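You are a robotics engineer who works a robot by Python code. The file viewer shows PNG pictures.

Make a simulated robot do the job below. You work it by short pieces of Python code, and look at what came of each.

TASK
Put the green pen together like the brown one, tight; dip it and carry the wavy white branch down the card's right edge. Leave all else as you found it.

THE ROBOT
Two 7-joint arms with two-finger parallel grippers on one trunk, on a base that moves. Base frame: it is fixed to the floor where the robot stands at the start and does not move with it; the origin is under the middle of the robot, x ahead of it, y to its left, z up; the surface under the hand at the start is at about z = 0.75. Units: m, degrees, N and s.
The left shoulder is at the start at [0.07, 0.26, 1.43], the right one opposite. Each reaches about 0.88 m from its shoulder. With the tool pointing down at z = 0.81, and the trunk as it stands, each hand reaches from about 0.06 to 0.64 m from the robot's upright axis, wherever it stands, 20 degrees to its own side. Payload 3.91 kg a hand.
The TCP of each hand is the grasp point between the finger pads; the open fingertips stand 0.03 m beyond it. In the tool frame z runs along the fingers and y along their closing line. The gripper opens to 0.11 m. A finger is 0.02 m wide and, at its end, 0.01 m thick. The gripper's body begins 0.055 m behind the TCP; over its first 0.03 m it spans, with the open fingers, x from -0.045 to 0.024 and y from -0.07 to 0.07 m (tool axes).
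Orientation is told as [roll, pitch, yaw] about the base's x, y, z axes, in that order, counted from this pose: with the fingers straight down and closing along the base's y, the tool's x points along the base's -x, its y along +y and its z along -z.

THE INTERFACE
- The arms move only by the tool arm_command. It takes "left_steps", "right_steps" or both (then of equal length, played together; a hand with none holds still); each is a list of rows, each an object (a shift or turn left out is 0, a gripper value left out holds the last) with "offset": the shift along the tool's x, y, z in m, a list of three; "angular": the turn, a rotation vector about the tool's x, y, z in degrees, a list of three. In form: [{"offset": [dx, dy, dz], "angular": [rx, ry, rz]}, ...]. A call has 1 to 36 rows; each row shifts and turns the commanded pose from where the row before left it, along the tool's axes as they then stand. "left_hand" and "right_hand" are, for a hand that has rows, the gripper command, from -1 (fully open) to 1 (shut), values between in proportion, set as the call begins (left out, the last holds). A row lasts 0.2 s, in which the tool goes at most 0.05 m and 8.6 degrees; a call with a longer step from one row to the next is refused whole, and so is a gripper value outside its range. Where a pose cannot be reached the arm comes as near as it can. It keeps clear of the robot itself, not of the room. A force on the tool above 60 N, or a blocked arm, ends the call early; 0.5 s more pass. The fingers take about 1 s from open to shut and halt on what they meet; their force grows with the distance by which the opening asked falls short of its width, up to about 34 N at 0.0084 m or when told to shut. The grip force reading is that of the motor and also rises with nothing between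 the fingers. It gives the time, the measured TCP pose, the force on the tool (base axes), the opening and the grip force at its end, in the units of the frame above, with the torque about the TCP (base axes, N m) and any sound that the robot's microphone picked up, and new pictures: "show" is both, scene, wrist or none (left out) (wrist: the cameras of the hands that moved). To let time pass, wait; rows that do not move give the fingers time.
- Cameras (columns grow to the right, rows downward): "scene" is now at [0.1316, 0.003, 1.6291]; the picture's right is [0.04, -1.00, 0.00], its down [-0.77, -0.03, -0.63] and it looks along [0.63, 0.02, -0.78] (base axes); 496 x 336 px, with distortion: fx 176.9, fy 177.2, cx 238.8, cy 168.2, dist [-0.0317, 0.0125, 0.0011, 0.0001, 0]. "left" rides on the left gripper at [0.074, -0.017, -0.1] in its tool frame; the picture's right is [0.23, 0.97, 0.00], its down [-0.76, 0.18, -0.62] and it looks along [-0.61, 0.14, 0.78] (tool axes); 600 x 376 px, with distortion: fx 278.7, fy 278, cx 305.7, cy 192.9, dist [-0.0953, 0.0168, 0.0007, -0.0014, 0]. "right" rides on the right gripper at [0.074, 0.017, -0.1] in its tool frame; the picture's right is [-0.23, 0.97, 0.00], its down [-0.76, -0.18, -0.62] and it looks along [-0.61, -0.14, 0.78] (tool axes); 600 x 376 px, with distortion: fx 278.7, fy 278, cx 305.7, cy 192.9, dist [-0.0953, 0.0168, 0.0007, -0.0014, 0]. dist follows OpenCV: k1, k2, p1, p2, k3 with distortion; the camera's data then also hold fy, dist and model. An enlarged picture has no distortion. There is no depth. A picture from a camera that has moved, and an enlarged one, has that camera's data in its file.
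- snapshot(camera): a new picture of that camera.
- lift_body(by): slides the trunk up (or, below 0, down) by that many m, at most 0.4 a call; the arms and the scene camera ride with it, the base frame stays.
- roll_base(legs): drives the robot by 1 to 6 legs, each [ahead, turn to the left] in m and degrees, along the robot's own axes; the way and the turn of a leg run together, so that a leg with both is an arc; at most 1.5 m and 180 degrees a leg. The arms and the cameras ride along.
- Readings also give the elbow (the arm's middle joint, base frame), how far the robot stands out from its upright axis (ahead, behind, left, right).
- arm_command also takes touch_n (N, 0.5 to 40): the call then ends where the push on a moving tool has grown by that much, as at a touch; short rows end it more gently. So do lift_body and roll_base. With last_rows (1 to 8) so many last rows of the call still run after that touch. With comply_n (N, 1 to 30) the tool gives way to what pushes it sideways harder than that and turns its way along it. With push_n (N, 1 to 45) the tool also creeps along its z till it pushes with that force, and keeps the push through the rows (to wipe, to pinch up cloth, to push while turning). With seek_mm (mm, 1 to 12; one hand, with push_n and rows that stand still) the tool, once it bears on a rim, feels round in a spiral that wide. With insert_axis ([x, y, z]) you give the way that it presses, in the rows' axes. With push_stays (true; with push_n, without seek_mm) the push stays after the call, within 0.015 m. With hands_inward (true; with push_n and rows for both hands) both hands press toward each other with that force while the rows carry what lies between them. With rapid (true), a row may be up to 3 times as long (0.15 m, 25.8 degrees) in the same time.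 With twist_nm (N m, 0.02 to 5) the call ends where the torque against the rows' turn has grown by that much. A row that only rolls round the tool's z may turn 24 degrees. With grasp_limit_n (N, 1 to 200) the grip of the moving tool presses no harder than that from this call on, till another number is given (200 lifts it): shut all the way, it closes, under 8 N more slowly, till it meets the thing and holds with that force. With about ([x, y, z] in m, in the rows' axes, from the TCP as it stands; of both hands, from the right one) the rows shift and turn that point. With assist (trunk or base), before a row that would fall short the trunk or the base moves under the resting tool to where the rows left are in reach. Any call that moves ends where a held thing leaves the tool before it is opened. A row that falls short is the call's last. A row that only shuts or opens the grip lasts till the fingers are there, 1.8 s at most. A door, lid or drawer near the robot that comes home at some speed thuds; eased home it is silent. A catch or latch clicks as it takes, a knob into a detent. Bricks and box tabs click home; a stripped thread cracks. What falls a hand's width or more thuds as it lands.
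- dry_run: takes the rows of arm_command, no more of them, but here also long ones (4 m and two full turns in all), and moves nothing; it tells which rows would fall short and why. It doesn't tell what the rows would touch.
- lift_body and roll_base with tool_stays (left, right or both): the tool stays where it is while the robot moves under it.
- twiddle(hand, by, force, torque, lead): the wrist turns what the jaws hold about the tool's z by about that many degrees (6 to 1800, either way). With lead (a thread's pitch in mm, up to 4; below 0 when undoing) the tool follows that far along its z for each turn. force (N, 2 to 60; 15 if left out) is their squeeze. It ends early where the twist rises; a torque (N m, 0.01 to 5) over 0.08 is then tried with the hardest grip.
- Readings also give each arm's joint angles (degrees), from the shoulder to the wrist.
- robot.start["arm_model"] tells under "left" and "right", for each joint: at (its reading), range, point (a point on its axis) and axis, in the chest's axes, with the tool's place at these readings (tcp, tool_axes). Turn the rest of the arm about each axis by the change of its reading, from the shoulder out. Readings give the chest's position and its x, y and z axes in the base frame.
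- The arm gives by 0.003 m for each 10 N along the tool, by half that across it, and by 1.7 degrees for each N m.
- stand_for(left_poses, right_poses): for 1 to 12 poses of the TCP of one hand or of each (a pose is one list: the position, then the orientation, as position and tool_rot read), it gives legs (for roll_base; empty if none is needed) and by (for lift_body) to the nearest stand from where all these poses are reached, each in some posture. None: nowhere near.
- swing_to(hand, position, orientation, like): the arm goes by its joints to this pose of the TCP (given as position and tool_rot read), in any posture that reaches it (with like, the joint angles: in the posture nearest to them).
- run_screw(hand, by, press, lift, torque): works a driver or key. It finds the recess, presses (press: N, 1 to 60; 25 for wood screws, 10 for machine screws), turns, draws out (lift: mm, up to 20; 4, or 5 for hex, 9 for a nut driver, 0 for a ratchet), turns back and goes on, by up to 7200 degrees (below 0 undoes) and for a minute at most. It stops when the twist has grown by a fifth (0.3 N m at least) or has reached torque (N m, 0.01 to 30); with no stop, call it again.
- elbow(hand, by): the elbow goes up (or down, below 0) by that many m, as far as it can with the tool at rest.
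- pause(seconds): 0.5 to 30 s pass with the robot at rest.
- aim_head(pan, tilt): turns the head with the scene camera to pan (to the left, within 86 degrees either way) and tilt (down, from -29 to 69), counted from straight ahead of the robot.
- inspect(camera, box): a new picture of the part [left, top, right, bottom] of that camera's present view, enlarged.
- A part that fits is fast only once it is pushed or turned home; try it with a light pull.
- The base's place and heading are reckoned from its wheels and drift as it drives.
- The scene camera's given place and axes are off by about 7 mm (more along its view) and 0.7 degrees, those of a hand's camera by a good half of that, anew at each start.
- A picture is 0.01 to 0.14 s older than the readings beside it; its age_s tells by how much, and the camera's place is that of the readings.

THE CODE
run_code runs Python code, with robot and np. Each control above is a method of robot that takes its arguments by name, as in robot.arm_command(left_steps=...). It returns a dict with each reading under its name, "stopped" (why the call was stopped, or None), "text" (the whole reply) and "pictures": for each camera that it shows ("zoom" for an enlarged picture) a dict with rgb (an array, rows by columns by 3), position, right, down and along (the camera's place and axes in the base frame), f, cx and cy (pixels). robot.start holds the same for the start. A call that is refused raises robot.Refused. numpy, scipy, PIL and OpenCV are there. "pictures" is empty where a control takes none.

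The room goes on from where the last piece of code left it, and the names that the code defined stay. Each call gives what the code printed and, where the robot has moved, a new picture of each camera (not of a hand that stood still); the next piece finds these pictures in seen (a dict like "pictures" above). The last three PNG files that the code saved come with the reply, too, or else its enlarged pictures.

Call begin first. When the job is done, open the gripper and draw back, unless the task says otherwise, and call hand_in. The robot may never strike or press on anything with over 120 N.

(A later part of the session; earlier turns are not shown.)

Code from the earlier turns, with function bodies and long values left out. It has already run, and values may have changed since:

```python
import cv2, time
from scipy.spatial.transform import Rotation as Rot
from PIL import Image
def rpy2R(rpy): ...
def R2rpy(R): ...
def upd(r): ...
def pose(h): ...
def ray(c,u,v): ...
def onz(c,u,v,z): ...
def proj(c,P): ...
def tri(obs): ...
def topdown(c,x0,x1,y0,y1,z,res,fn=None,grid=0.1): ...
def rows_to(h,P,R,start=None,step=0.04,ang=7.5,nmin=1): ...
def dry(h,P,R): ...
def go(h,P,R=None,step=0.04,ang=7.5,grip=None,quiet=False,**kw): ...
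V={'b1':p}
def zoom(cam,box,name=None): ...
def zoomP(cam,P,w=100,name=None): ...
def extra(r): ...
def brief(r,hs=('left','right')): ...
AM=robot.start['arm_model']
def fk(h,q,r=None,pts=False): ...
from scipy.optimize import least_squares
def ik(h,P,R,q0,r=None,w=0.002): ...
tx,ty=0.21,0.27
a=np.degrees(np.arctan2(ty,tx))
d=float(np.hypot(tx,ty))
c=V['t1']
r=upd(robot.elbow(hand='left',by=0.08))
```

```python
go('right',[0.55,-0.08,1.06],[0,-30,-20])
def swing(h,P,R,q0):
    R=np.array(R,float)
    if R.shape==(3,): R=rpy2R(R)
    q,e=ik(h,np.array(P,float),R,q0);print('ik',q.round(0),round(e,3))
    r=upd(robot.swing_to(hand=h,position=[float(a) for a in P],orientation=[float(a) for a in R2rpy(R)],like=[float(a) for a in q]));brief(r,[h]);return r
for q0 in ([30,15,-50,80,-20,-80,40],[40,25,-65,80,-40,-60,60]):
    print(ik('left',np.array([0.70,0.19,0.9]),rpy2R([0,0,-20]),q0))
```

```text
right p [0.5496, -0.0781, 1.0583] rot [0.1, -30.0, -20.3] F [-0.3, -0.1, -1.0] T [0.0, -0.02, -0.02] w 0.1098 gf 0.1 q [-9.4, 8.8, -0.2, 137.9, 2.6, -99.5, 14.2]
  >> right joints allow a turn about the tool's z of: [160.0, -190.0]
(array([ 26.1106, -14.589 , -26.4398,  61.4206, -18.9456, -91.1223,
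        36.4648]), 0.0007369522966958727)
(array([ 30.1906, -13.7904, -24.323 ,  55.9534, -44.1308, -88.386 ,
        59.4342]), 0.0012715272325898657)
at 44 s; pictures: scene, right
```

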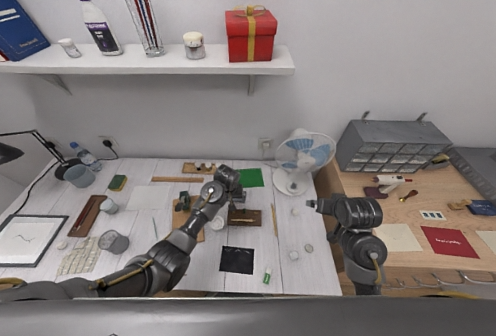

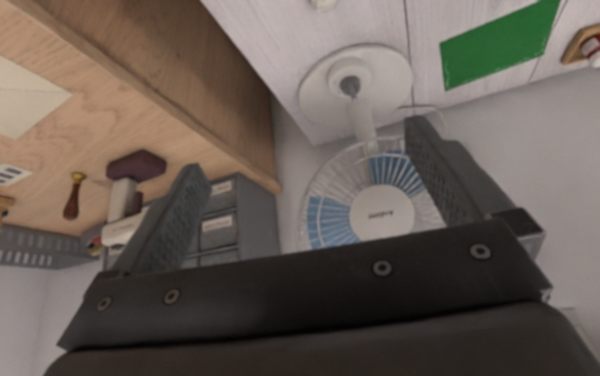

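```python
rng=np.random.default_rng(0)
def postures(h,P,R,n=30,r=None):
    R=np.array(R,float)
    if R.shape==(3,): R=rpy2R(R)
    rg=np.array(AM[h]['range']);out=[]
    for i in range(n):
        q0=np.array([rng.uniform(0,90),rng.uniform(0,70),rng.uniform(-120,120),rng.uniform(20,120),rng.uniform(-80,80),rng.uniform(-110,60),rng.uniform(-150,150)])
        q,e=ik(h,np.array(P,float),R,q0,r=r)
        if e<0.05: out.append(q)
    out.sort(key=lambda q:q[1]);return out
t=time.time()
for q in postures('left',[0.70,0.19,0.9],[0,0,-20],25): print(q.round(0))
print(time.time()-t)
```

```text
[ 27. -21. -33.  55.  47. -88. -21.]
[ 27. -21. -33.  55.  47. -88. -21.]
[ 27. -21. -33.  55.  47. -88. -21.]
[ 26. -20. -33.  56.  44. -88. -18.]
[ 25. -16. -31.  62.   9. -91.  13.]
[ 25. -15. -28.  62. -10. -91.  29.]
[ 29. -14. -24.  58. -38. -89.  53.]
[ 29. -14. -24.  57. -40. -89.  55.]
[ 31. -14. -24.  55. -46. -88.  61.]
[  67.  -12. -113.   48.  -62.   -5.  141.]
[ 39. -12. -33.  46. -66. -77.  86.]
[ 43. -11. -41.  43. -71. -69.  95.]
[ 63. -11. -98.  44. -68. -16. 131.]
[ 53. -10. -68.  40. -74. -43. 113.]
2.928097724914551
at 44 s; pictures: none, as the robot has not moved
```

```python
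go('left',[0.70,0.34,1.04],[0,-20,-9])
r=upd(robot.lift_body(by=-0.12));brief(r);print(r['left_elbow'],r['right_elbow'])
dry('left',[0.70,0.19,0.88],rpy2R([0,0,-20]))
dry('left',[0.70,0.13,0.88],rpy2R([0,0,-20]))
for q in postures('left',[0.70,0.19,0.88],[0,0,-20],15): print(q.round(0))
```

```text
left p [0.6986, 0.3423, 1.0379] rot [-0.2, -20.1, -8.8] F [0.5, -0.7, -0.7] T [-0.04, 0.0, 0.02] w 0.11 gf 0.1 q [12.9, 1.9, -25.0, 113.8, -3.3, -106.3, 27.1]
  >> left joints allow a turn about the tool's z of: [10.0, -160.0]
left p [0.6988, 0.3391, 0.9191] rot [-0.1, -20.1, -8.8] F [-0.5, -0.2, -0.3] T [-0.02, 0.01, 0.0] w 0.11 gf 0.1 q [13.0, 1.3, -24.4, 113.7, -4.7, -106.5, 27.7]
right p [0.5501, -0.0794, 0.9393] rot [0.1, -30.0, -20.3] F [-0.7, -0.3, -0.2] T [-0.01, -0.04, -0.02] w 0.1098 gf 0.0 q [-9.2, 8.6, 0.0, 137.9, 2.4, -99.6, 14.0]
[0.4151, 0.5108, 0.9463] [0.1993, -0.0361, 0.936]
left hand would fall short: row 1 (row 1: the arm would meet the robot's body; short by 0.036 m and 6.0 degrees; another posture of the arm reaches the last pose; with assist the robot looks for a place from which the rows are in reach)
left hand would fall short: row 2 (row 2: the arm would meet the robot's body; short by 0.069 m and 8.0 degrees; another posture of the arm reaches the last pose; with assist the robot looks for a place from which the rows are in reach)
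[  26.  -21.  -14.   76.  -37. -110.   45.]
[  25.  -19.  -20.   78.  -23. -110.   35.]
[  26.  -16.  -29.   79.   -1. -109.   21.]
[  26.  -16.  -30.   79.    1. -109.   20.]
[  27.  -15.  -31.   79.    5. -109.   17.]
[  35.  -13.  -52.   71.   58. -113.  -18.]
[  77.   -7. -105.   66.  -73.   -6.  151.]
[ 70.  -6. -91.  62. -82. -18. 145.]
[ 70.  -6. -91.  62. -82. -18. 145.]
at 48 s; pictures: scene, right, left
```

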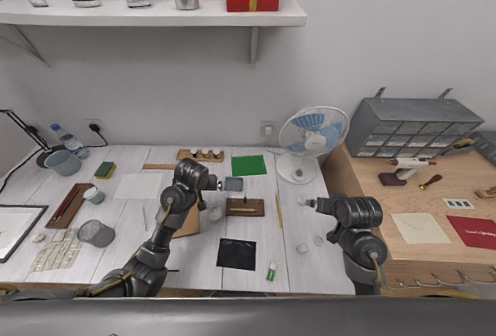

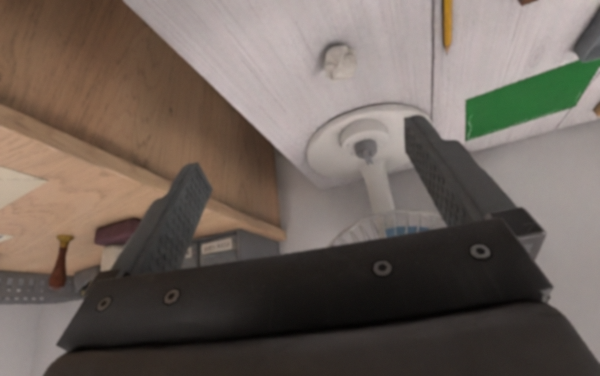

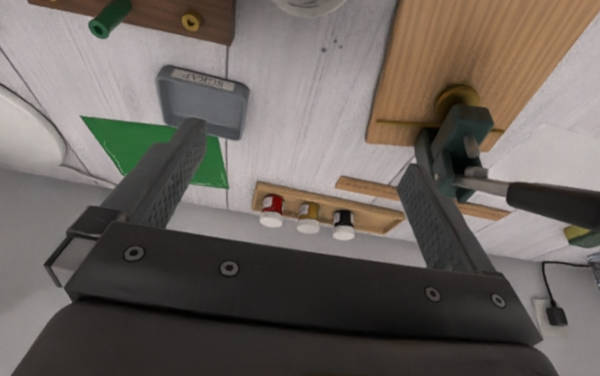

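```python
go('left',[0.66,0.32,1.0],[0,-25,-9])
swing('left',[0.66,0.24,0.97],[0,0,-50],[80,10,-105,80,-70,-6,120])
dry('left',[0.70,0.13,0.86],rpy2R([0,0,-60]))
```

```text
left p [0.6726, 0.3246, 0.9754] rot [0.2, -23.7, -9.5] F [0.1, 0.6, 0.2] T [0.02, -0.02, 0.01] w 0.11 gf 0.0 q [16.8, 4.1, -33.5, 123.6, 0.1, -115.2, 32.0]
  >> left hand out of reach, approached as far as the arm can: row 3 (row 3: joint 6 at its end (1 is at the shoulder); short by 0.025 m and 1.0 degrees)
  >> left joints allow a turn about the tool's z of: [0.0, -140.0]
ik [  87.    3. -101.   96.  -80.   -4.  140.] 0.001
left p [0.6599, 0.2403, 0.9702] rot [-0.1, -0.2, -49.8] F [-0.6, 0.0, 0.5] T [0.02, 0.04, 0.01] w 0.11 gf 0.1 q [87.6, 3.0, -102.2, 95.7, -77.8, -3.7, 140.4]
every row is in reach
at 52 s; pictures: scene, left
```

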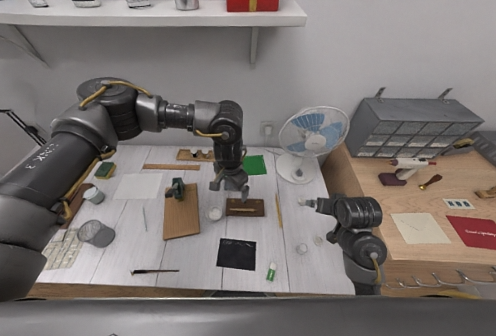

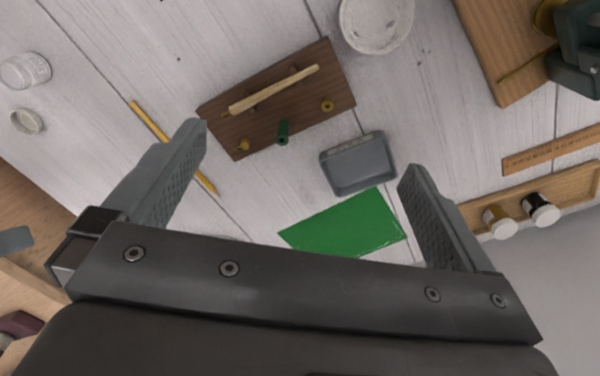

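```python
go('left',[0.68,0.15,0.87],[0,0,-60])
V['t3']=robot.snapshot(camera='left')['pictures']['left']
zoomP('left',[0.689,0.13,0.78],80,'t3n');zoomP('left',[0.696,0.184,0.79],110,'t3g');zoomP('left',[0.707,0.238,0.77],80,'t3r');
```

```text
left p [0.6798, 0.1486, 0.8689] rot [0.1, 0.3, -60.2] F [0.0, 0.1, -0.7] T [-0.02, 0.04, 0.01] w 0.11 gf 0.0 q [79.5, -15.3, -115.4, 61.5, -65.7, 1.5, 116.9]
  >> left joints allow a turn about the tool's z of: [310.0, -70.0]
at 54 s; pictures: scene, left, 079_zoom.png, 081_zoom.png, 083_zoom.png
```

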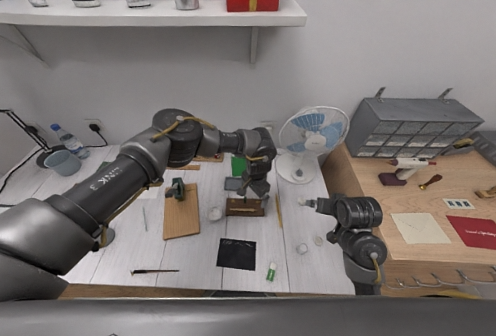

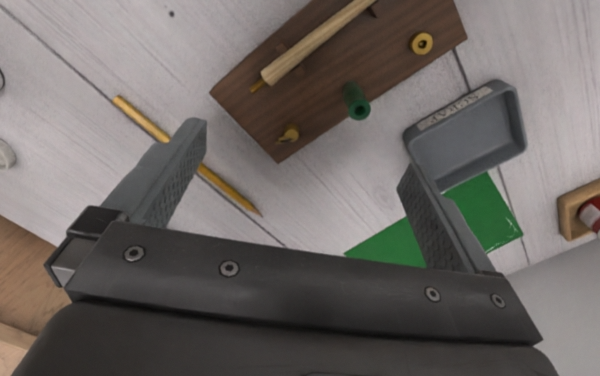

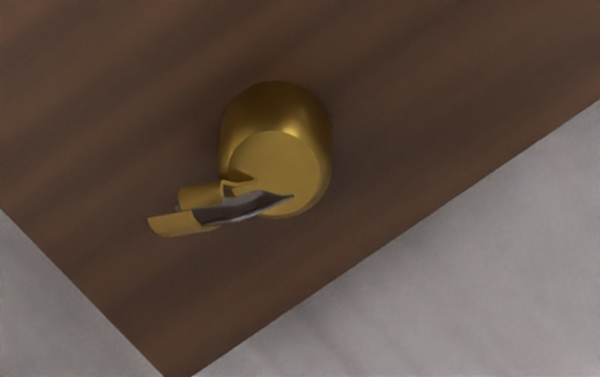

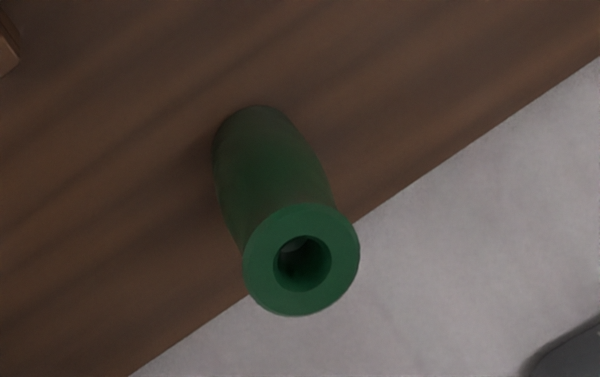

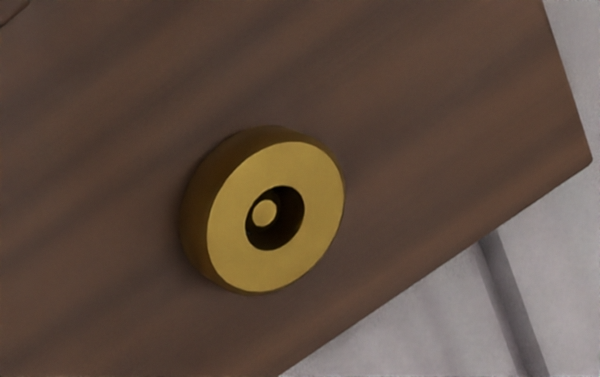

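```python
dry('left',[0.69,0.20,0.87],rpy2R([0,0,-130]))
go('left',[0.69,0.20,0.87],[0,0,-130])
V['t4']=robot.snapshot(camera='left')['pictures']['left']
zoomP('left',[0.689,0.13,0.78],80,'t4n');zoomP('left',[0.696,0.184,0.79],110,'t4g');zoomP('left',[0.707,0.238,0.77],80,'t4r');
```

```text
every row is in reach
left p [0.6904, 0.2024, 0.8684] rot [0.1, 0.0, -129.9] F [-0.1, -0.9, 0.0] T [-0.01, 0.01, 0.01] w 0.11 gf 0.1 q [86.0, -9.3, -126.1, 75.0, -54.6, 4.7, 54.8]
  >> left joints allow a turn about the tool's z of: [240.0, -130.0]
at 56 s; pictures: scene, left, 089_zoom.png, 091_zoom.png, 093_zoom.png
```

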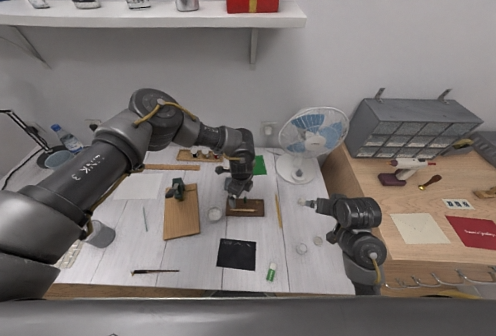

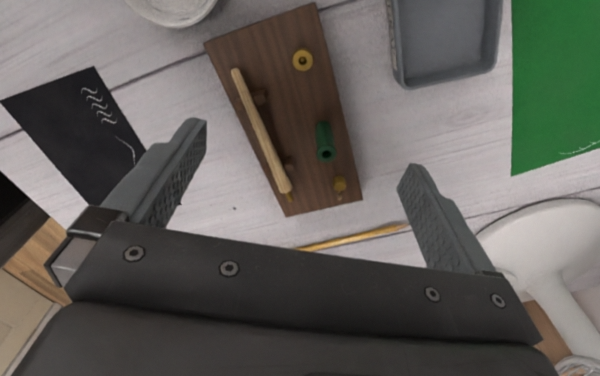

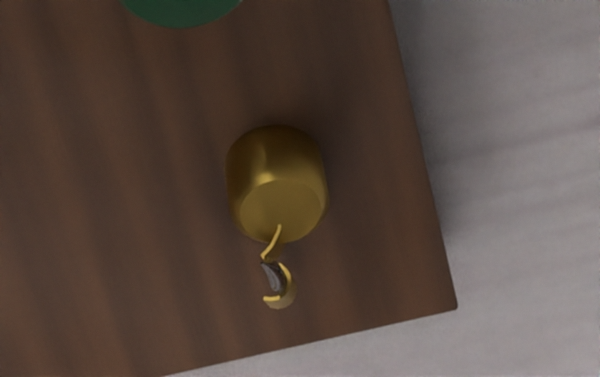

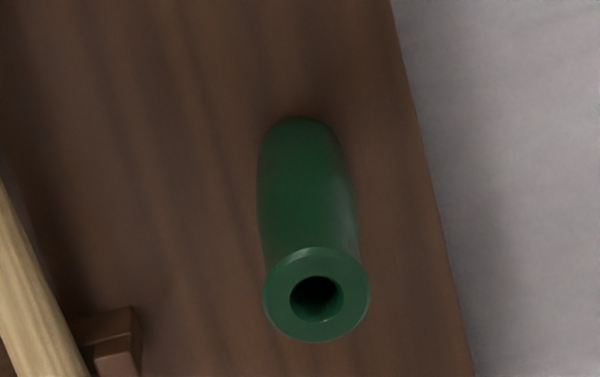

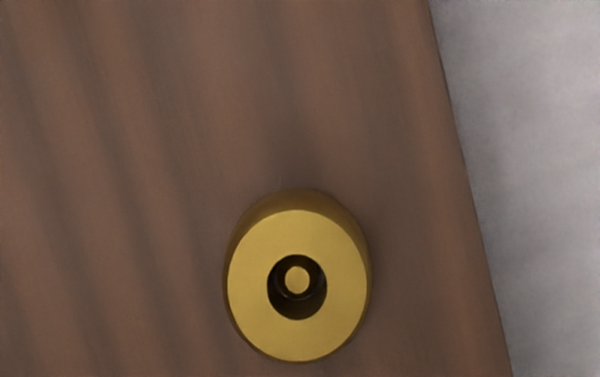

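```python
def T(*o):
    P,e=tri([(V[n],u,v) for n,u,v in o]);return P,np.round(np.array(e)*1000,2)
def size(n,P,px): c=V[n];return px*((P-c['position'])@c['along'])/c['f']*1000
P,e=T(('t3g',302.5,263),('t4g',316,298));print('griptop',P,e,size('t4g',P,108),size('t4g',P,53))
P,e=T(('t3r',275,217),('t4r',297,287));print('ringtop',P,e,size('t4r',P,140),size('t4r',P,60))
P,e=T(('t3r',264,213),('t4r',297,280));print('pegtop',P,e,size('t4r',P,26))
P,e=T(('t3n',274,173),('t4n',280,210));print('nosetop',P,e,size('t4n',P,82),size('t4n',P,102))
P,e=T(('t3',278,163),('t4',362.5,199.5));print('corner',P,e)
P,e=T(('t3',209,93),('t4',286,217));print('corner2',P,e)
P,e=T(('t3',251,90),('t4',290,201));print('stud tip',P,e)
P,e=T(('t3',467,38),('t4',316,3));print('corner3',P,e)
```

```text
griptop [0.6951 0.1817 0.8122] [0.74 0.74] 13.106093159825766 6.431693865470051
ringtop [0.704  0.2335 0.7798] [0.84 0.84] 12.696651830902779 5.4414222132440475
pegtop [0.704  0.2334 0.777 ] [0.79 0.79] 2.3882482797903855
nosetop [0.6861 0.1295 0.7806] [0.62 0.62] 9.34288636307258 11.621639134553696
corner [0.6974 0.0989 0.7707] [0.73 0.73]
corner2 [0.6231 0.1113 0.7706] [0.67 0.67]
stud tip [0.6432 0.1386 0.7859] [0.78 0.78]
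corner3 [0.7258 0.2585 0.7704] [0.97 0.97]
at 56 s; pictures: none, as the robot has not moved
```

```python
for i in range(5):
    r=upd(robot.pause(seconds=0.5));c=robot.snapshot(camera='left')['pictures']['left']
    print(r['left_position'],r['left_tool_rot'],r['left_ft_force'],r['left_joint angles'],r['chest position'],c['position'],c['along'])
for i in range(5):
    r=upd(robot.arm_command(left_steps=[{'offset':[0,0,0]}],show='wrist'));c=r['pictures']['left']
    print(r['left_position'],r['left_tool_rot'],r['left_ft_force'],r['left_joint angles'],r['chest position'],c['position'],c['along'])
print(r['text'])
```

```text
[0.6905, 0.2024, 0.8685] [0.1, 0.0, -129.8] [0.7, -0.4, 0.1] [86.0, -9.4, -126.1, 74.9, -54.6, 4.7, 54.9] [0.1999, 0.28, 1.3135] [0.725  0.2698 0.9686] [-0.2792 -0.5568 -0.7823]
[0.6905, 0.2024, 0.8685] [0.1, 0.0, -129.8] [0.8, 0.6, -0.6] [86.0, -9.4, -126.1, 74.9, -54.6, 4.7, 54.9] [0.1999, 0.2801, 1.3135] [0.725  0.2698 0.9686] [-0.2792 -0.5568 -0.7823]
[0.6905, 0.2025, 0.8685] [0.1, 0.0, -129.8] [0.0, -0.1, -0.5] [86.0, -9.4, -126.1, 74.9, -54.6, 4.7, 54.9] [0.1999, 0.2801, 1.3135] [0.725  0.2698 0.9686] [-0.2792 -0.5568 -0.7823]
[0.6906, 0.2025, 0.8685] [0.1, 0.0, -129.8] [-0.5, -0.2, 0.0] [86.0, -9.4, -126.1, 74.9, -54.6, 4.7, 54.9] [0.2, 0.2801, 1.3135] [0.725  0.2698 0.9686] [-0.2792 -0.5568 -0.7823]
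[0.6906, 0.2025, 0.8685] [0.1, 0.0, -129.8] [0.4, 0.3, 0.1] [86.0, -9.4, -126.1, 74.9, -54.6, 4.7, 54.9] [0.2, 0.2801, 1.3135] [0.725  0.2698 0.9686] [-0.2792 -0.5568 -0.7823]
[0.6906, 0.2025, 0.8685] [0.1, 0.0, -129.8] [-0.3, -0.4, 0.4] [86.0, -9.4, -126.1, 74.9, -54.6, 4.7, 54.9] [0.2, 0.2801, 1.3135] [0.725  0.2698 0.9686] [-0.2792 -0.5568 -0.7823]
[0.6906, 0.2025, 0.8685] [0.1, 0.0, -129.8] [-0.2, 0.8, 0.4] [86.0, -9.4, -126.1, 74.9, -54.6, 4.7, 54.9] [0.2, 0.2801, 1.3135] [0.725  0.2698 0.9686] [-0.2792 -0.5568 -0.7823]
[0.6905, 0.2025, 0.8685] [0.1, 0.0, -129.8] [-0.4, 0.1, -0.4] [86.0, -9.4, -126.1, 74.9, -54.6, 4.7, 54.9] [0.2, 0.2801, 1.3135] [0.725  0.2698 0.9686] [-0.2792 -0.5568 -0.7823]
[0.6906, 0.2025, 0.8685] [0.1, 0.0, -129.8] [0.3, 0.2, -0.4] [86.0, -9.4, -126.1, 74.9, -54.6, 4.7, 54.9] [0.2, 0.2801, 1.3135] [0.725  0.2698 0.9686] [-0.2792 -0.5568 -0.7823]
[0.6905, 0.2025, 0.8685] [0.1, 0.0, -129.8] [-0.4, -0.2, -0.8] [86.0, -9.4, -126.1, 74.9, -54.6, 4.7, 54.9] [0.2, 0.2801, 1.3135] [0.725  0.2698 0.9686] [-0.2792 -0.5568 -0.7823]
clock: 60.5
left_position: [0.6905, 0.2025, 0.8685]
left_tool_rot: [0.1, 0.0, -129.8]
left_ft_force: [-0.4, -0.2, -0.8]
left_mean force: [0.09, 0.02, -0.27]
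left_ft_torque: [0.0, 0.01, 0.0]
left_width: 0.11
left_finger_force: 0.1
left_joint angles: [86.0, -9.4, -126.1, 74.9, -54.6, 4.7, 54.9]
left_elbow: [0.6567, 0.3969, 1.269]
right_position: [0.5499, -0.0793, 0.9375]
right_tool_rot: [0.1, -30.0, -20.3]
right_ft_force: [-0.5, 0.0, -0.2]
right_mean force: [-0.19, -0.26, -0.3]
right_ft_torque: [0.01, 0.03, 0.0]
right_width: 0.1098
right_finger_force: 0.1
right_joint angles: [-9.5, 8.6, -0.1, 137.5, 2.4, -99.0, 14.1]
right_elbow: [0.1983, -0.0397, 0.9379]
left joints allow a turn about the tool's z of: [240.0, -130.0]
trunk travel left (down, up): [-0.82, 0.12]
robot x, y, heading: [0.2, 0.2815, -7.6]
stands out: [0.561, 0.284, 0.325, 0.38]
chest position: [0.2, 0.2801, 1.3135]
chest axes: [[0.9913, -0.1319, -0.0001], [0.1319, 0.9913, 0.0001], [0.0001, -0.0001, 1.0]]
head pan, tilt: [0.0, 52.1]
at 61 s; pictures: scene
```

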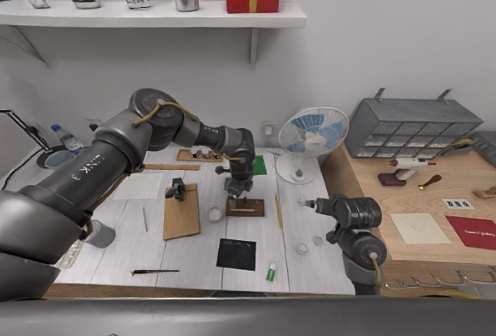

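```python
CAL={'left':[],'right':[]}
def ok(h,P,R):
    R=np.array(R,float)
    if R.shape==(3,): R=rpy2R(R)
    t=robot.dry_run(**{h+'_steps':rows_to(h,P,R,step=0.06,ang=15)})['text']
    if not t.startswith('every row'): print('  dry:',t[:220]);return False
    return True
def snap(h,name=None):
    r=upd(robot.pause(seconds=0.5));c=robot.snapshot(camera=h)['pictures'][h];c['tcp']=pose(h);c['hand']=h
    if name: V[name]=c
    return c
def tiltR(yaw,pitch=0,roll=0):
    return Rot.from_euler('z',yaw,degrees=True).as_matrix()@rpy2R([roll,pitch,0])
CAL['left'].append(snap('left'))
for P,a in [([0.70,0.17,0.88],(-170,0,0)),([0.74,0.19,0.88],(-190,-20,0)),([0.66,0.20,0.88],(-150,20,0)),([0.68,0.24,0.88],(-110,-20,0)),([0.69,0.19,0.89],(-90,0,20)),([0.67,0.19,0.89],(-90,0,-20)),([0.67,0.13,0.88],(-80,20,0)),([0.66,0.20,0.87],(-50,-15,0)),([0.67,0.17,0.90],(-30,0,0)),([0.68,0.18,0.93],(-70,0,0))]:
    R=tiltR(*a)
    if ok('left',P,R):
        r=go('left',P,R,quiet=True);CAL['left'].append(snap('left'));print(P,a,r['left_position'],r['left_joint angles'],r['stopped'])
ims=[cv2.resize(c['rgb'],(300,188)) for c in CAL['left']]
while len(ims)%4: ims.append(np.zeros_like(ims[0]))
Image.fromarray(np.vstack([np.hstack(ims[i:i+4]) for i in range(0,len(ims),4)])).save('m.png')
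```

```text
[0.7, 0.17, 0.88] (-170, 0, 0) [0.6992, 0.1692, 0.8825] [85.6, -13.7, -123.6, 66.6, -58.3, 8.5, 11.4] None
  dry: left hand would fall short: row 2 (row 2: joint 2, 3 at its end (1 is at the shoulder); short by 0.006 m and 3.0 degrees; the last pose is in reach with the trunk moved by -0.1 m; with assist the robot looks for a place 
[0.66, 0.2, 0.88] (-150, 20, 0) [0.66, 0.2014, 0.8789] [82.9, -16.7, -122.0, 81.4, -74.1, -16.1, 49.6] None
[0.68, 0.24, 0.88] (-110, -20, 0) [0.6795, 0.2391, 0.8811] [74.8, 13.6, -103.1, 87.4, -55.6, -4.0, 58.4] None
[0.69, 0.19, 0.89] (-90, 0, 20) [0.6897, 0.1888, 0.8896] [78.4, -7.7, -110.3, 82.9, -73.1, -28.9, 99.6] None
[0.67, 0.19, 0.89] (-90, 0, -20) [0.6706, 0.1897, 0.8901] [79.7, -11.4, -112.9, 53.9, -72.6, 23.1, 74.5] None
  dry: left hand would fall short: row 2 (row 2: joint 2, 5 at its end (1 is at the shoulder); short by 0.033 m and 14.0 degrees; no clear posture reaches the last pose from here; it does with the tool turned by [-15.0, -3.0, 0
[0.66, 0.2, 0.87] (-50, -15, 0) [0.6588, 0.1991, 0.8717] [72.3, 4.2, -102.8, 91.7, -63.9, -28.3, 130.0] None
[0.67, 0.17, 0.9] (-30, 0, 0) [0.6705, 0.1707, 0.8988] [78.2, -8.9, -103.6, 70.9, -75.4, -7.1, 148.0] None
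[0.68, 0.18, 0.93] (-70, 0, 0) [0.6805, 0.1805, 0.93] [87.4, -8.2, -111.6, 77.8, -68.7, 1.6, 114.5] None
at 78 s; pictures: scene, left, m.png
```

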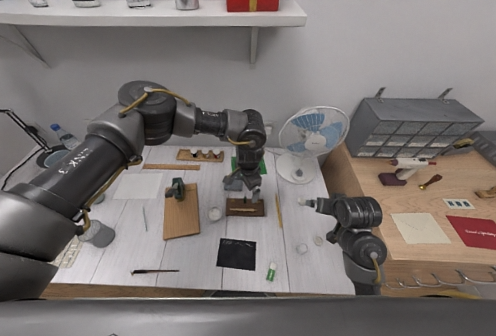

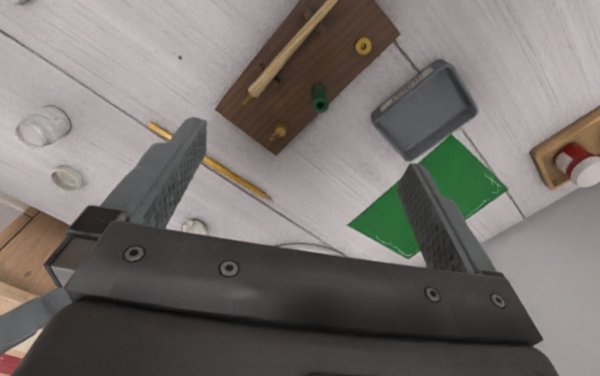

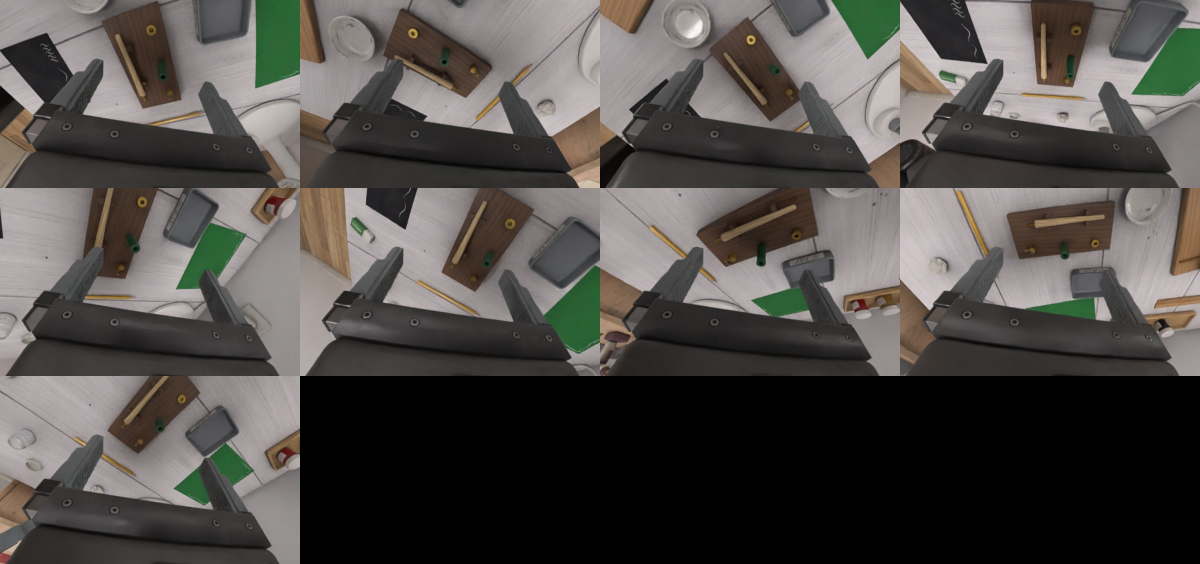

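```python
def gmask(h):
    m=np.full((376,600),255,np.uint8)
    poly=np.array([[0,376],[0,330],[35,255],[65,205],[100,190],[140,138],[182,110],[215,112],[216,165],[195,228],[405,250],[390,180],[405,153],[432,158],[470,205],[515,270],[560,340],[600,376]])
    if h=='right': poly=np.array([[0,376],[45,340],[90,270],[140,205],[180,155],[203,155],[220,185],[190,262],[425,222],[397,160],[397,108],[430,108],[472,138],[510,195],[548,205],[565,290],[600,340],[600,376]])
    cv2.fillPoly(m,[poly],0);return m
def feats(c,h):
    x0,x1,y0,y1,res=0.35,1.05,-0.15,0.55,0.0006
    im=topdown(c,x0,x1,y0,y1,0.758,res,grid=0)
    cm=dict(c);cm['rgb']=gmask(h);mk=topdown(cm,x0,x1,y0,y1,0.758,res,grid=0)
    xs=np.arange(x1,x0,-res);ys=np.arange(y1,y0,-res);X,Y=np.meshgrid(xs,ys,indexing='ij')
    q=np.stack([X,Y,np.full_like(X,0.758)],-1)-c['position'];d=np.linalg.norm(q,axis=-1)
    mk[(d>0.38)|(q@c['along']/d<0.6)]=0
    mk=cv2.erode(mk,np.ones((15,15),np.uint8))
    g=cv2.createCLAHE(2.0,(8,8)).apply(cv2.cvtColor(im,cv2.COLOR_RGB2GRAY))
    kp,de=cv2.SIFT_create(contrastThreshold=0.015,edgeThreshold=8,enable_precise_upscale=True).detectAndCompute(g,mk)
    W=np.array([[x1-k.pt[1]*res,y1-k.pt[0]*res,0.758] for k in kp])
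    uv=np.array([proj(c,w) for w in W]);return W,uv,de,np.array([k.size for k in kp])
def tracks(cs,h):
    F=[feats(c,h) for c in cs];par={}
    def fd(a):
        while par.setdefault(a,a)!=a:a=par[a]
        return a
    for i in range(len(cs)):
        for j in range(i+1,len(cs)):
            for m,n in cv2.BFMatcher().knnMatch(F[i][2],F[j][2],k=2):
                a,b=m.queryIdx,m.trainIdx
                if m.distance<0.8*n.distance and np.linalg.norm(F[i][0][a]-F[j][0][b])<0.016 and F[i][3][a]<14:
                    P,e=tri([(cs[i],*F[i][1][a]),(cs[j],*F[j][1][b])])
                    if max(e)<0.004 and 0.73<P[2]<0.83: par[fd((i,a))]=fd((j,b))
    G={}
    for k in list(par): G.setdefault(fd(k),[]).append(k)
    out=[]
    for g in G.values():
        d={}
        for i,a in g: d.setdefault(i,[]).append(F[i][1][a])
        o=[(i,np.mean(v,0)) for i,v in d.items() if np.ptp(np.array(v),axis=0).max()<1]
        if len(o)>=3: out.append(o)
    return out
t=time.time();TR={'left':tracks(CAL['left'],'left')};print(len(TR['left']),np.bincount([i for o in TR['left'] for i,_ in o]),time.time()-t)
```

```text
78 [33 25 35 29 43 25 33 27 41] 15.076147079467773
at 78 s; pictures: none, as the robot has not moved
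```

```python
from scipy.sparse import lil_matrix
def camR(c): return np.stack([c['right'],c['down'],c['along']],1)
def corr(c,x,dp=None):
    # x: mount shift and turn in the camera's own axes
    Rc=camR(c);U,_,Vt=np.linalg.svd(Rc);Rc=U@Vt
    p=c['position']+Rc@x[:3];R=Rc@Rot.from_rotvec(x[3:6]).as_matrix()
    if dp is not None: p=p+dp[:3];R=Rot.from_rotvec(dp[3:]).as_matrix()@R
    d=dict(c);d.update(position=p,right=R[:,0],down=R[:,1],along=R[:,2]);return d
def projN(c,P):
    q=(P-c['position'])@camR(c);x=q[:,0]/q[:,2];y=q[:,1]/q[:,2]
    if 'dist' in c:
        k1,k2,p1,p2,k3=c['dist'];r2=x*x+y*y;s=1+k1*r2+k2*r2*r2
        x,y=x*s+2*p1*x*y+p2*(r2+2*x*x),y*s+p1*(r2+2*y*y)+2*p2*x*y
    return np.stack([c['cx']+c['f']*x,c['cy']+c.get('fy',c['f'])*y],1)
def BA(cs,tr,sig=0.4):
    n=len(cs);P0=np.array([tri([(cs[i],*uv) for i,uv in o])[0] for o in tr])
    ob=[(np.array([k for k,o in enumerate(tr) for j,_ in o if j==i],int),np.array([uv for o in tr for j,uv in o if j==i]).reshape(-1,2)) for i in range(n)]
    def f(x):
        x=x*1e-3;P=P0+x[6+6*n:].reshape(-1,3);res=[]
        for i in range(n):
            e=((projN(corr(cs[i],x[:6],x[6+6*i:12+6*i]),P[ob[i][0]])-ob[i][1])/sig)
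            m=np.linalg.norm(e,axis=1,keepdims=True)+1e-9
            res.append((e/m*np.sqrt(4*np.log1p(m*m/4))).ravel())
        d=x[6:6+6*n].reshape(-1,6)
        res+=[(d[:,:3]/0.0007).ravel(),(d[:,3:]/0.0013).ravel(),x[:3]/0.004,x[3:6]/0.007]
        return np.concatenate(res)
    s=least_squares(f,np.zeros(6+6*n+P0.size),max_nfev=40)
    x=s.x*1e-3;cov=np.linalg.inv(s.jac.T@s.jac)
    print('mount mm',s.x[:3],'deg',np.degrees(x[3:6]),'sd',np.sqrt(np.diag(cov))[:6],'med res',np.median(np.abs(s.fun))*sig)
    print('pose noise',s.x[6:6+6*n].reshape(-1,6).std(0))
    return x[:6],P0+x[6+6*n:].reshape(-1,3),x[6:6+6*n].reshape(-1,6)
MT={}
t=time.time();MT['left'],PL,DPL=BA(CAL['left'],TR['left']);print(time.time()-t)
print(np.sort(PL[:,2]).round(4))
```

```text
mount mm [-2.623  -1.3617 -5.2897] deg [-0.054   0.0962  0.1511] sd [0.5501 0.776  1.7191 1.3701 2.2834 2.9286] med res 0.16421839994208773
pose noise [0.2653 0.3604 0.4191 0.3314 0.3593 0.503 ]
16.180936574935913
[0.734  0.7353 0.7475 0.7476 0.7481 0.7483 0.7487 0.7488 0.7489 0.749
 0.7494 0.7495 0.7498 0.7499 0.7499 0.75   0.75   0.7501 0.7501 0.7502
 0.7502 0.7502 0.7504 0.7505 0.7506 0.7506 0.7506 0.7507 0.7508 0.7509
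 0.7509 0.751  0.7511 0.7512 0.7513 0.7513 0.7515 0.7517 0.7517 0.7517
 0.7517 0.7519 0.7519 0.7519 0.752  0.7523 0.7524 0.7525 0.7529 0.7529
 0.7535 0.7554 0.7581 0.7611 0.7634 0.7654 0.7657 0.766  0.766  0.7661
 0.7664 0.7666 0.7673 0.7674 0.768  0.7716 0.7717 0.7718 0.7718 0.7738
 0.7752 0.7753 0.777  0.7793 0.78   0.7806 0.7865 0.7979]
at 78 s; pictures: none, as the robot has not moved
```

```python
def CC(n,h='left'): return corr(V[n],MT[V[n].get('hand',h)])
def T(*o):
    P,e=tri([(CC(n),u,v) for n,u,v in o]);return P,np.round(np.array(e)*1000,2)
def size(n,P,px): c=CC(n);return px*((P-c['position'])@c['along'])/c['f']*1000
P,e=T(('t3g',302.5,263),('t4g',316,298));print('griptop',P,e,size('t4g',P,108),size('t4g',P,53))
P,e=T(('t3r',275,217),('t4r',297,287));print('ringtop',P,e,size('t4r',P,140),size('t4r',P,60))
P,e=T(('t3r',264,213),('t4r',297,280));print('pegtop',P,e,size('t4r',P,26))
P,e=T(('t3n',274,173),('t4n',280,210));print('nosetop',P,e,size('t4n',P,82),size('t4n',P,102))
P,e=T(('t3',278,163),('t4',362.5,199.5));print('corner',P,e)
P,e=T(('t3',209,93),('t4',286,217));print('corner2',P,e)
P,e=T(('t3',251,90),('t4',290,201));print('stud tip',P,e)
P,e=T(('t3',467,38),('t4',316,3));print('corner3',P,e)
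def zoomH(h,box,name=None):
    z=zoom(h,box,name);z['hand']=h;z['tcp']=pose(h);return z
def toolcam(c):
    # camera (corrected) in the tool frame
    h=c['hand'];s=-1 if h=='left' else 1
    cc=corr(c,MT[h]);p,R=c['tcp'];d=dict(cc)
    Rn=camR(c);pn=np.array([0.074,s*0.017,-0.1]);Rt=RT[h]
    d.update(position=pn+Rt@MT[h][:3]);Rr=Rt@Rot.from_rotvec(MT[h][3:]).as_matrix()
    d.update(right=Rr[:,0],down=Rr[:,1],along=Rr[:,2]);return d
RT={'left':Rot.from_matrix([c['tcp'][1].T@camR(c) for c in CAL['left']]).mean().as_matrix()}
print(RT['left'],np.mean([c['tcp'][1].T@(c['position']-c['tcp'][0]) for c in CAL['left']],0),np.std([c['tcp'][1].T@(c['position']-c['tcp'][0]) for c in CAL['left']],0))
out=[]
for box,s in (([130,105,250,180],-1),([365,150,485,225],1)):
    z=zoomH('left',box);tc=toolcam(z);im=z['rgb'].copy()
    for x in (-0.01,0,0.01):
        for zz in (0.03,0.02,0.01,0):
            u,v=proj(tc,[x,s*0.055,zz]);cv2.circle(im,(int(round(u)),int(round(v))),2,(255,0,0),-1)
    out.append(im)
Image.fromarray(np.hstack(out)).save('f.png')
```

```text
griptop [0.6937 0.1822 0.8084] [0.64 0.64] 13.71884339327054 6.732395368919802
ringtop [0.7031 0.2364 0.7746] [0.79 0.79] 13.270878053734984 5.687519165886421
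pegtop [0.7031 0.2363 0.7717] [0.73 0.73] 2.496125387115111
nosetop [0.6842 0.1277 0.7755] [0.61 0.61] 9.772297200543493 12.155784322627271
corner [0.6961 0.0957 0.7653] [0.77 0.77]
corner2 [0.6184 0.1089 0.7651] [0.68 0.68]
stud tip [0.6394 0.1373 0.781 ] [0.75 0.75]
corner3 [0.7259 0.2625 0.765 ] [0.93 0.93]
[[ 0.2269 -0.7616 -0.6071]
 [ 0.9739  0.1771  0.1419]
 [-0.0005 -0.6234  0.7819]] [ 0.0738 -0.0166 -0.0995] [0.0004 0.0012 0.0004]
at 78 s; pictures: f.png
```

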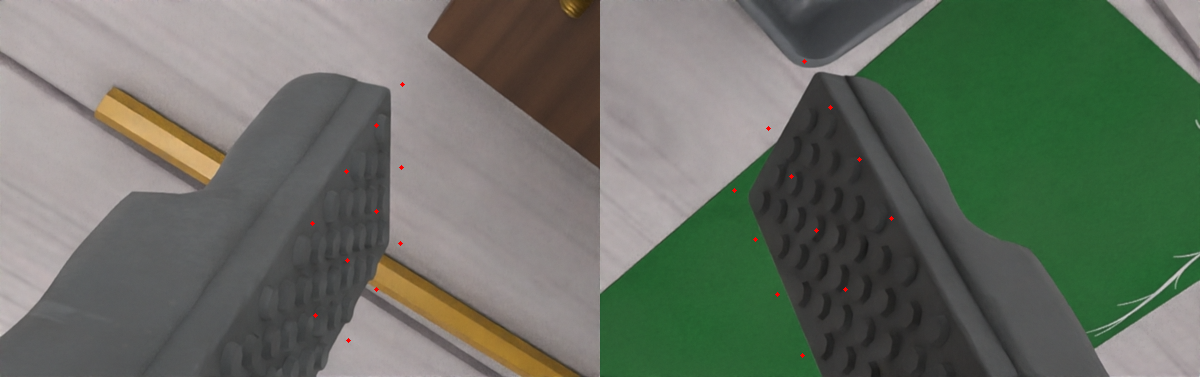

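```python
for c,d in zip(CAL['left'],DPL): print((c['tcp'][1].T@(c['position']-c['tcp'][0])*1000).round(1),(d*1000).round(1),c['tcp'][0])
print(ok('left',[0.86,0.17,0.86],tiltR(-70,-10,0)))
```

```text
[  73.7  -16.5 -100.1] [-0.5  0.3  0.5 -0.2  0.7 -0.3] [0.6906 0.2025 0.8685]
[ 74.  -18.6 -99.3] [ 0.  -0.1  0.2 -0.1  0.1 -0.9] [0.6992 0.1692 0.8826]
[ 73.5 -18.2 -99.4] [ 0.1  0.   0.7 -0.1 -0.5 -0.1] [0.6602 0.2016 0.8785]
[  74.6  -15.5 -100.1] [-0.  -0.3 -0.1  0.8  0.   0.3] [0.6794 0.239  0.8808]
[ 73.9 -16.6 -99.5] [-0.2 -0.5 -0.3 -0.3 -0.5 -0.2] [0.6901 0.1891 0.8893]
[ 73.6 -17.5 -99.6] [ 0.3  0.4 -0.7 -0.1  0.2  0.5] [0.6706 0.1898 0.8901]
[ 73.1 -14.7 -98.7] [-0.3 -0.1 -0.   0.4 -0.  -0.5] [0.6589 0.1993 0.8715]
[ 73.6 -15.5 -99.1] [ 0.3 -0.4 -0.4  0.   0.1  0.8] [0.6704 0.1705 0.8988]
[ 73.8 -16.  -99.6] [ 0.3  0.6  0.3 -0.3  0.   0.2] [0.6801 0.1809 0.9296]
  dry: left hand would fall short: row 4 (row 4: joint 2, 3 at its end (1 is at the shoulder); short by 0.02 m and 1.0 degrees; another posture of the arm reaches the last pose; with assist the robot looks for a place from whic
False
at 78 s; pictures: scene
```

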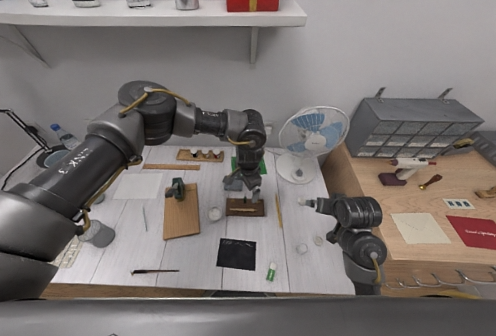

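```python
def campose(c,h):
    s=-1 if h=='left' else 1
    U,_,Vt=np.linalg.svd(camR(c));R=U@Vt@RT[h].T
    return c['position']-R@np.array([0.074,s*0.017,-0.1]),R
c=snap('left');p0,Rr=campose(c,'left');t0=c['tcp'][0];cum=np.zeros(3)
for d in ([0.005,0,0],[0,0.005,0],[0,0,0.005],[-0.005,0,0],[0,-0.005,0],[0,0,-0.005],[0.001,0,0],[0,0,0.001],[0,0,-0.001],[-0.001,0,0]):
    r=upd(robot.arm_command(left_steps=[{'offset':d}]));cum+=d
    c=snap('left');p,R=campose(c,'left')
    print(d,((Rr.T@(p-p0)-cum)*1000).round(2),((Rr.T@(c['tcp'][0]-t0)-cum)*1000).round(2),R2rpy(R).round(2),r['left_tool_rot'])
```

```text
[0.005, 0, 0] [1.21 0.28 0.16] [0.18 0.4  0.09] [  0.24  -0.05 -69.92] [0.2, -0.1, -69.9]
[0, 0.005, 0] [-0.54 -0.62  1.69] [-0.44 -0.57  1.11] [  0.23  -0.04 -69.85] [0.2, -0.1, -69.9]
[0, 0, 0.005] [-0.23 -0.38  0.49] [-0.38 -0.15  1.01] [  0.25   0.04 -69.8 ] [0.2, 0.0, -69.9]
[-0.005, 0, 0] [-0.68 -0.49 -0.42] [-1.06 -0.62  0.02] [  0.29   0.03 -69.9 ] [0.3, 0.0, -69.9]
[0, -0.005, 0] [-0.34 -1.01 -0.07] [-1.47 -0.35  0.1 ] [  0.22  -0.08 -69.95] [0.2, -0.1, -69.9]
[0, 0, -0.005] [-0.68 -1.51  0.57] [-0.25 -0.2   0.8 ] [  0.24  -0.12 -69.88] [0.3, -0.1, -69.9]
[0.001, 0, 0] [-0.69  0.96  0.56] [-0.8  -0.25 -0.2 ] [  0.27  -0.05 -69.82] [0.3, -0.1, -69.9]
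[0, 0, 0.001] [-0.3  -0.25 -0.41] [-0.85 -0.69 -0.8 ] [  0.22  -0.11 -69.85] [0.2, -0.1, -69.9]
[0, 0, -0.001] [-0.69 -0.21 -0.28] [-0.98  0.54 -0.6 ] [  0.11  -0.04 -69.85] [0.2, -0.1, -69.9]
[-0.001, 0, 0] [-1.44  1.15  0.44] [-1.27  1.14 -0.89] [  0.18  -0.09 -69.91] [0.2, -0.1, -69.9]
at 89 s; pictures: scene
```

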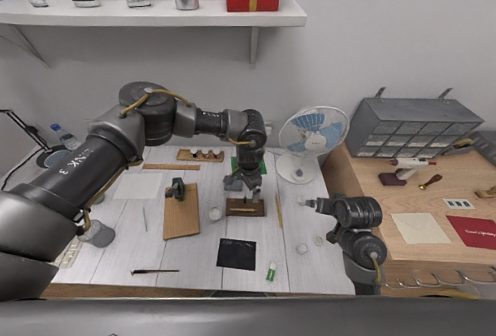

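```python
EST={}
def reset(h):
    p,R=pose(h);EST[h]=[p,R,0.7**2,0.07**2]
def applyrows(p,R,rows,about=None):
    p=p.copy();R=R.copy();ab=np.zeros(3) if about is None else np.array(about,float)
    for w in rows:
        c=p+R@ab+R@np.array(w.get('offset',[0,0,0]),float)
        R=R@Rot.from_rotvec(np.radians(w.get('angular',[0,0,0]))).as_matrix();p=c-R@ab
    return p,R
def fuse(h,pm,Rm,rv=0.7):
    p,R,v,va=EST[h]
    if np.linalg.norm(pm-p)>0.004 or Rot.from_matrix(Rm@R.T).magnitude()>np.radians(1): EST[h]=[pm,Rm,0.7**2,0.07**2];return
    k=v/(v+rv**2);ka=va/(va+0.07**2)
    EST[h]=[p+k*(pm-p),Rot.from_rotvec(ka*Rot.from_matrix(Rm@R.T).as_rotvec()).as_matrix()@R,v*(1-k),va*(1-ka)]
def cmd(h,rows,**kw):
    rows=[{k:[float(a) for a in v] for k,v in w.items()} for w in rows]
    if 'grip' in kw:
        g=kw.pop('grip')
        if g is not None: kw[h+'_hand']=float(g)
    r=upd(robot.arm_command(**{h+'_steps':rows},**kw))
    if r['stopped'] or 'out of reach' in r['text'] or 'push_n' in kw or 'comply_n' in kw: reset(h)
    else:
        p,R,v,va=EST[h];p2,R2=applyrows(p,R,rows,kw.get('about'))
        d=np.linalg.norm(p2-p);a=np.degrees(Rot.from_matrix(R2@R.T).magnitude())
        EST[h]=[p2,R2,v+0.1**2+min(d*6,0.6)**2+min(a*0.02,0.5)**2,va+0.02**2+min(d+a*0.005,0.2)**2]
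        fuse(h,*pose(h))
    return r
def est(h): return EST[h][0].copy(),EST[h][1].copy()
def go(h,P,R=None,step=0.04,ang=7.5,quiet=False,tail=0,**kw):
    if R is None: R=est(h)[1]
    R=np.array(R,float)
    if R.shape==(3,): R=rpy2R(R)
    rows=rows_to(h,P,R,start=est(h),step=step,ang=ang)+[{'offset':[0,0,0]}]*tail
    for i in range(0,len(rows),36):
        r=cmd(h,rows[i:i+36],**kw)
        if r['stopped']: break
    if not quiet: brief(r,[h])
    elif r['stopped'] or 'out of reach' in r['text']: brief(r,[h])
    return r
def rel(h,d,**kw): return go(h,est(h)[0]+np.array(d,float),**kw)
def swing(h,P,R,q0):
    R=np.array(R,float)
    if R.shape==(3,): R=rpy2R(R)
    q,e=ik(h,np.array(P,float),R,q0);print('ik',q.round(0),round(e,3))
    r=upd(robot.swing_to(hand=h,position=[float(a) for a in P],orientation=[float(a) for a in R2rpy(R)],like=[float(a) for a in q]));reset(h);brief(r,[h]);return r
def snap(h,name=None):
    c=robot.snapshot(camera=h)['pictures'][h];c['hand']=h
    if h in RT and h in EST:
        fuse(h,*campose(c,h),rv=0.9)
    c['tcp']=est(h)
    if name: V[name]=c
    return c
def zoomH(h,box,name=None):
    z=zoom(h,box,name);z['hand']=h;z['tcp']=est(h);return z
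def worldcam(c):
    t=toolcam(c);p,R=c['tcp'];d=dict(t)
    d.update(position=p+R@t['position'],right=R@t['right'],down=R@t['down'],along=R@t['along']);return d
def CC(n,h='left'):
    c=V[n]
    if 'tcp' in c: return worldcam(c)
    return corr(c,MT[h])
def zoomP(h,P,w=100,name=None):
    c=snap(h);u,v=proj(worldcam(c),P);H,W=c['rgb'].shape[:2];hh=w*H/W
    l=min(max(u-w/2,0),W-w);t=min(max(v-hh/2,0),H-hh)
    return zoomH(h,[l,t,l+w,t+hh],name)
reset('left');reset('right')
go('left',[0.66,0.21,0.87],tiltR(-30,-10,0));zoomP('left',[0.648,0.195,0.78],230,'s1')
go('left',[0.66,0.20,0.87],tiltR(-170,0,0));zoomP('left',[0.648,0.195,0.78],230,'s2');
```

```text
left p [0.6598, 0.2105, 0.8693] rot [0.1, -9.8, -29.9] F [0.1, 0.3, 0.7] T [-0.01, -0.04, 0.0] w 0.11 gf 0.1 q [76.3, -0.3, -108.6, 88.9, -67.1, -22.5, 155.7]
  >> left joints allow a turn about the tool's z of: [350.0, -20.0]
left p [0.6604, 0.1988, 0.8696] rot [-0.2, 0.1, -170.2] F [0.2, 0.5, 0.1] T [0.02, -0.01, -0.03] w 0.11 gf 0.1 q [85.9, -9.6, -124.8, 80.7, -55.8, 1.1, 19.5]
  >> left joints allow a turn about the tool's z of: [200.0, -160.0]
at 95 s; pictures: scene, left, 187_zoom.png, 190_zoom.png
```

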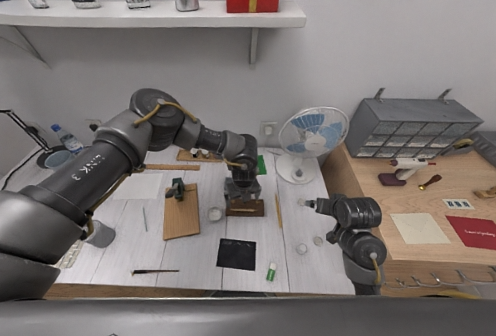

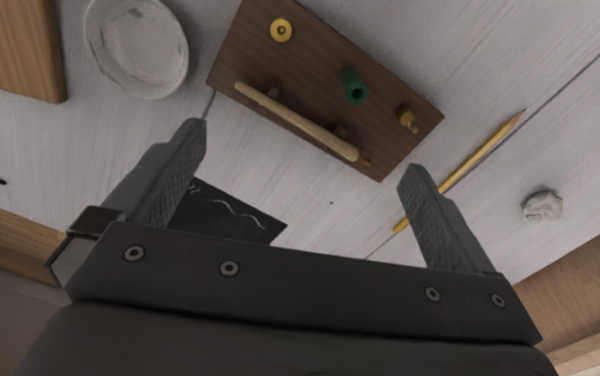

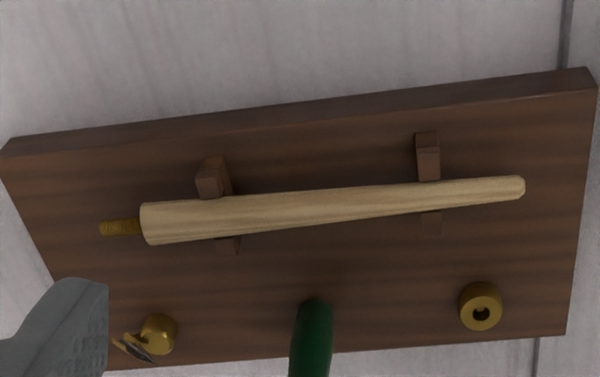

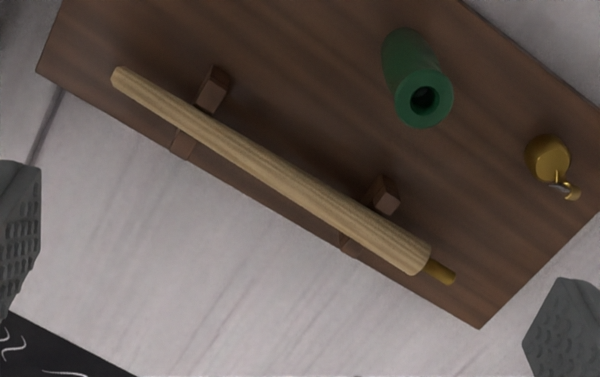

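```python
for n,a,b,px in (('studtip',(101,229),(453,280),15),('shoulder',(144,224.5),(422,261),43),('tail',(524,186),(114,75),23),('rest1',(219,218),(366,225),38),('rest2',(429,195),(197,122),29),('ring',(481,313),None,0)):
    if b is None: continue
    P,e=T(('s1',*a),('s2',*b));print(n,P,e,size('s1',P,px))
go('left',[0.62,0.42,1.02],tiltR(-120,0,0))
for q in postures('right',[0.66,0.12,0.95],[0,0,50],12): print(q.round(0))
```

```text
studtip [0.6402 0.1363 0.7807] [0.35 0.35] 4.329627002112946
shoulder [0.6424 0.149  0.7805] [0.38 0.38] 12.325321872875309
tail [0.6609 0.2539 0.7805] [0.19 0.19] 6.180119578661243
rest1 [0.6467 0.1709 0.7801] [0.67 0.67] 10.783080709313332
rest2 [0.6569 0.2292 0.7794] [0.48 0.48] 7.960034440985799
left p [0.6174, 0.4223, 1.0195] rot [0.2, -0.1, -120.2] F [-0.8, -0.2, -0.2] T [-0.01, 0.0, 0.02] w 0.11 gf 0.1 q [104.0, 27.2, -116.8, 131.0, -66.4, -3.6, 77.5]
  >> left joints allow a turn about the tool's z of: [250.0, -90.0]
[ 102.    6. -132.  103.  -48.    4.  127.]
[  98.    8. -125.  102.  -56.    1.  124.]
[ 82.  14. -97.  98. -82.  -9. 116.]
[ 82.  14. -97.  98. -82.  -9. 116.]
[ 82.  14. -97.  98. -82.  -9. 116.]
[ 82.  14. -97.  98. -82.  -9. 116.]
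at 97 s; pictures: scene, left
```

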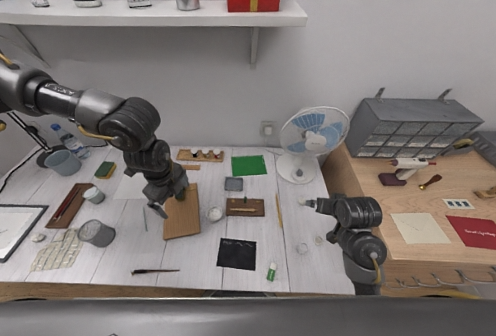

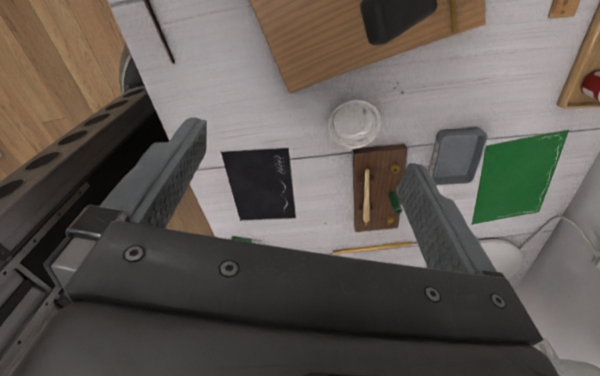

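```python
go('right',[0.64,0.03,0.97],[0,-30,0])
swing('right',[0.64,0.10,0.97],[0,0,50],[92,8,-115,100,-62,0,122])
```

```text
right p [0.6385, 0.0279, 0.9694] rot [-0.2, -29.8, 0.3] F [0.4, 1.6, 0.8] T [-0.02, 0.01, 0.0] w 0.1098 gf 0.0 q [12.3, 16.1, -31.9, 129.0, 26.7, -105.3, 2.6]
  >> right joints allow a turn about the tool's z of: [170.0, 0.0]
ik [  96.   15. -116.  109.  -65.   -2.  124.] 0.0
right p [0.6387, 0.1, 0.9696] rot [0.0, -0.1, 50.2] F [-0.7, 0.4, -0.1] T [0.0, 0.01, -0.01] w 0.1098 gf 0.1 q [96.5, 15.2, -116.1, 109.2, -64.8, -1.8, 124.5]
at 103 s; pictures: scene, right
```

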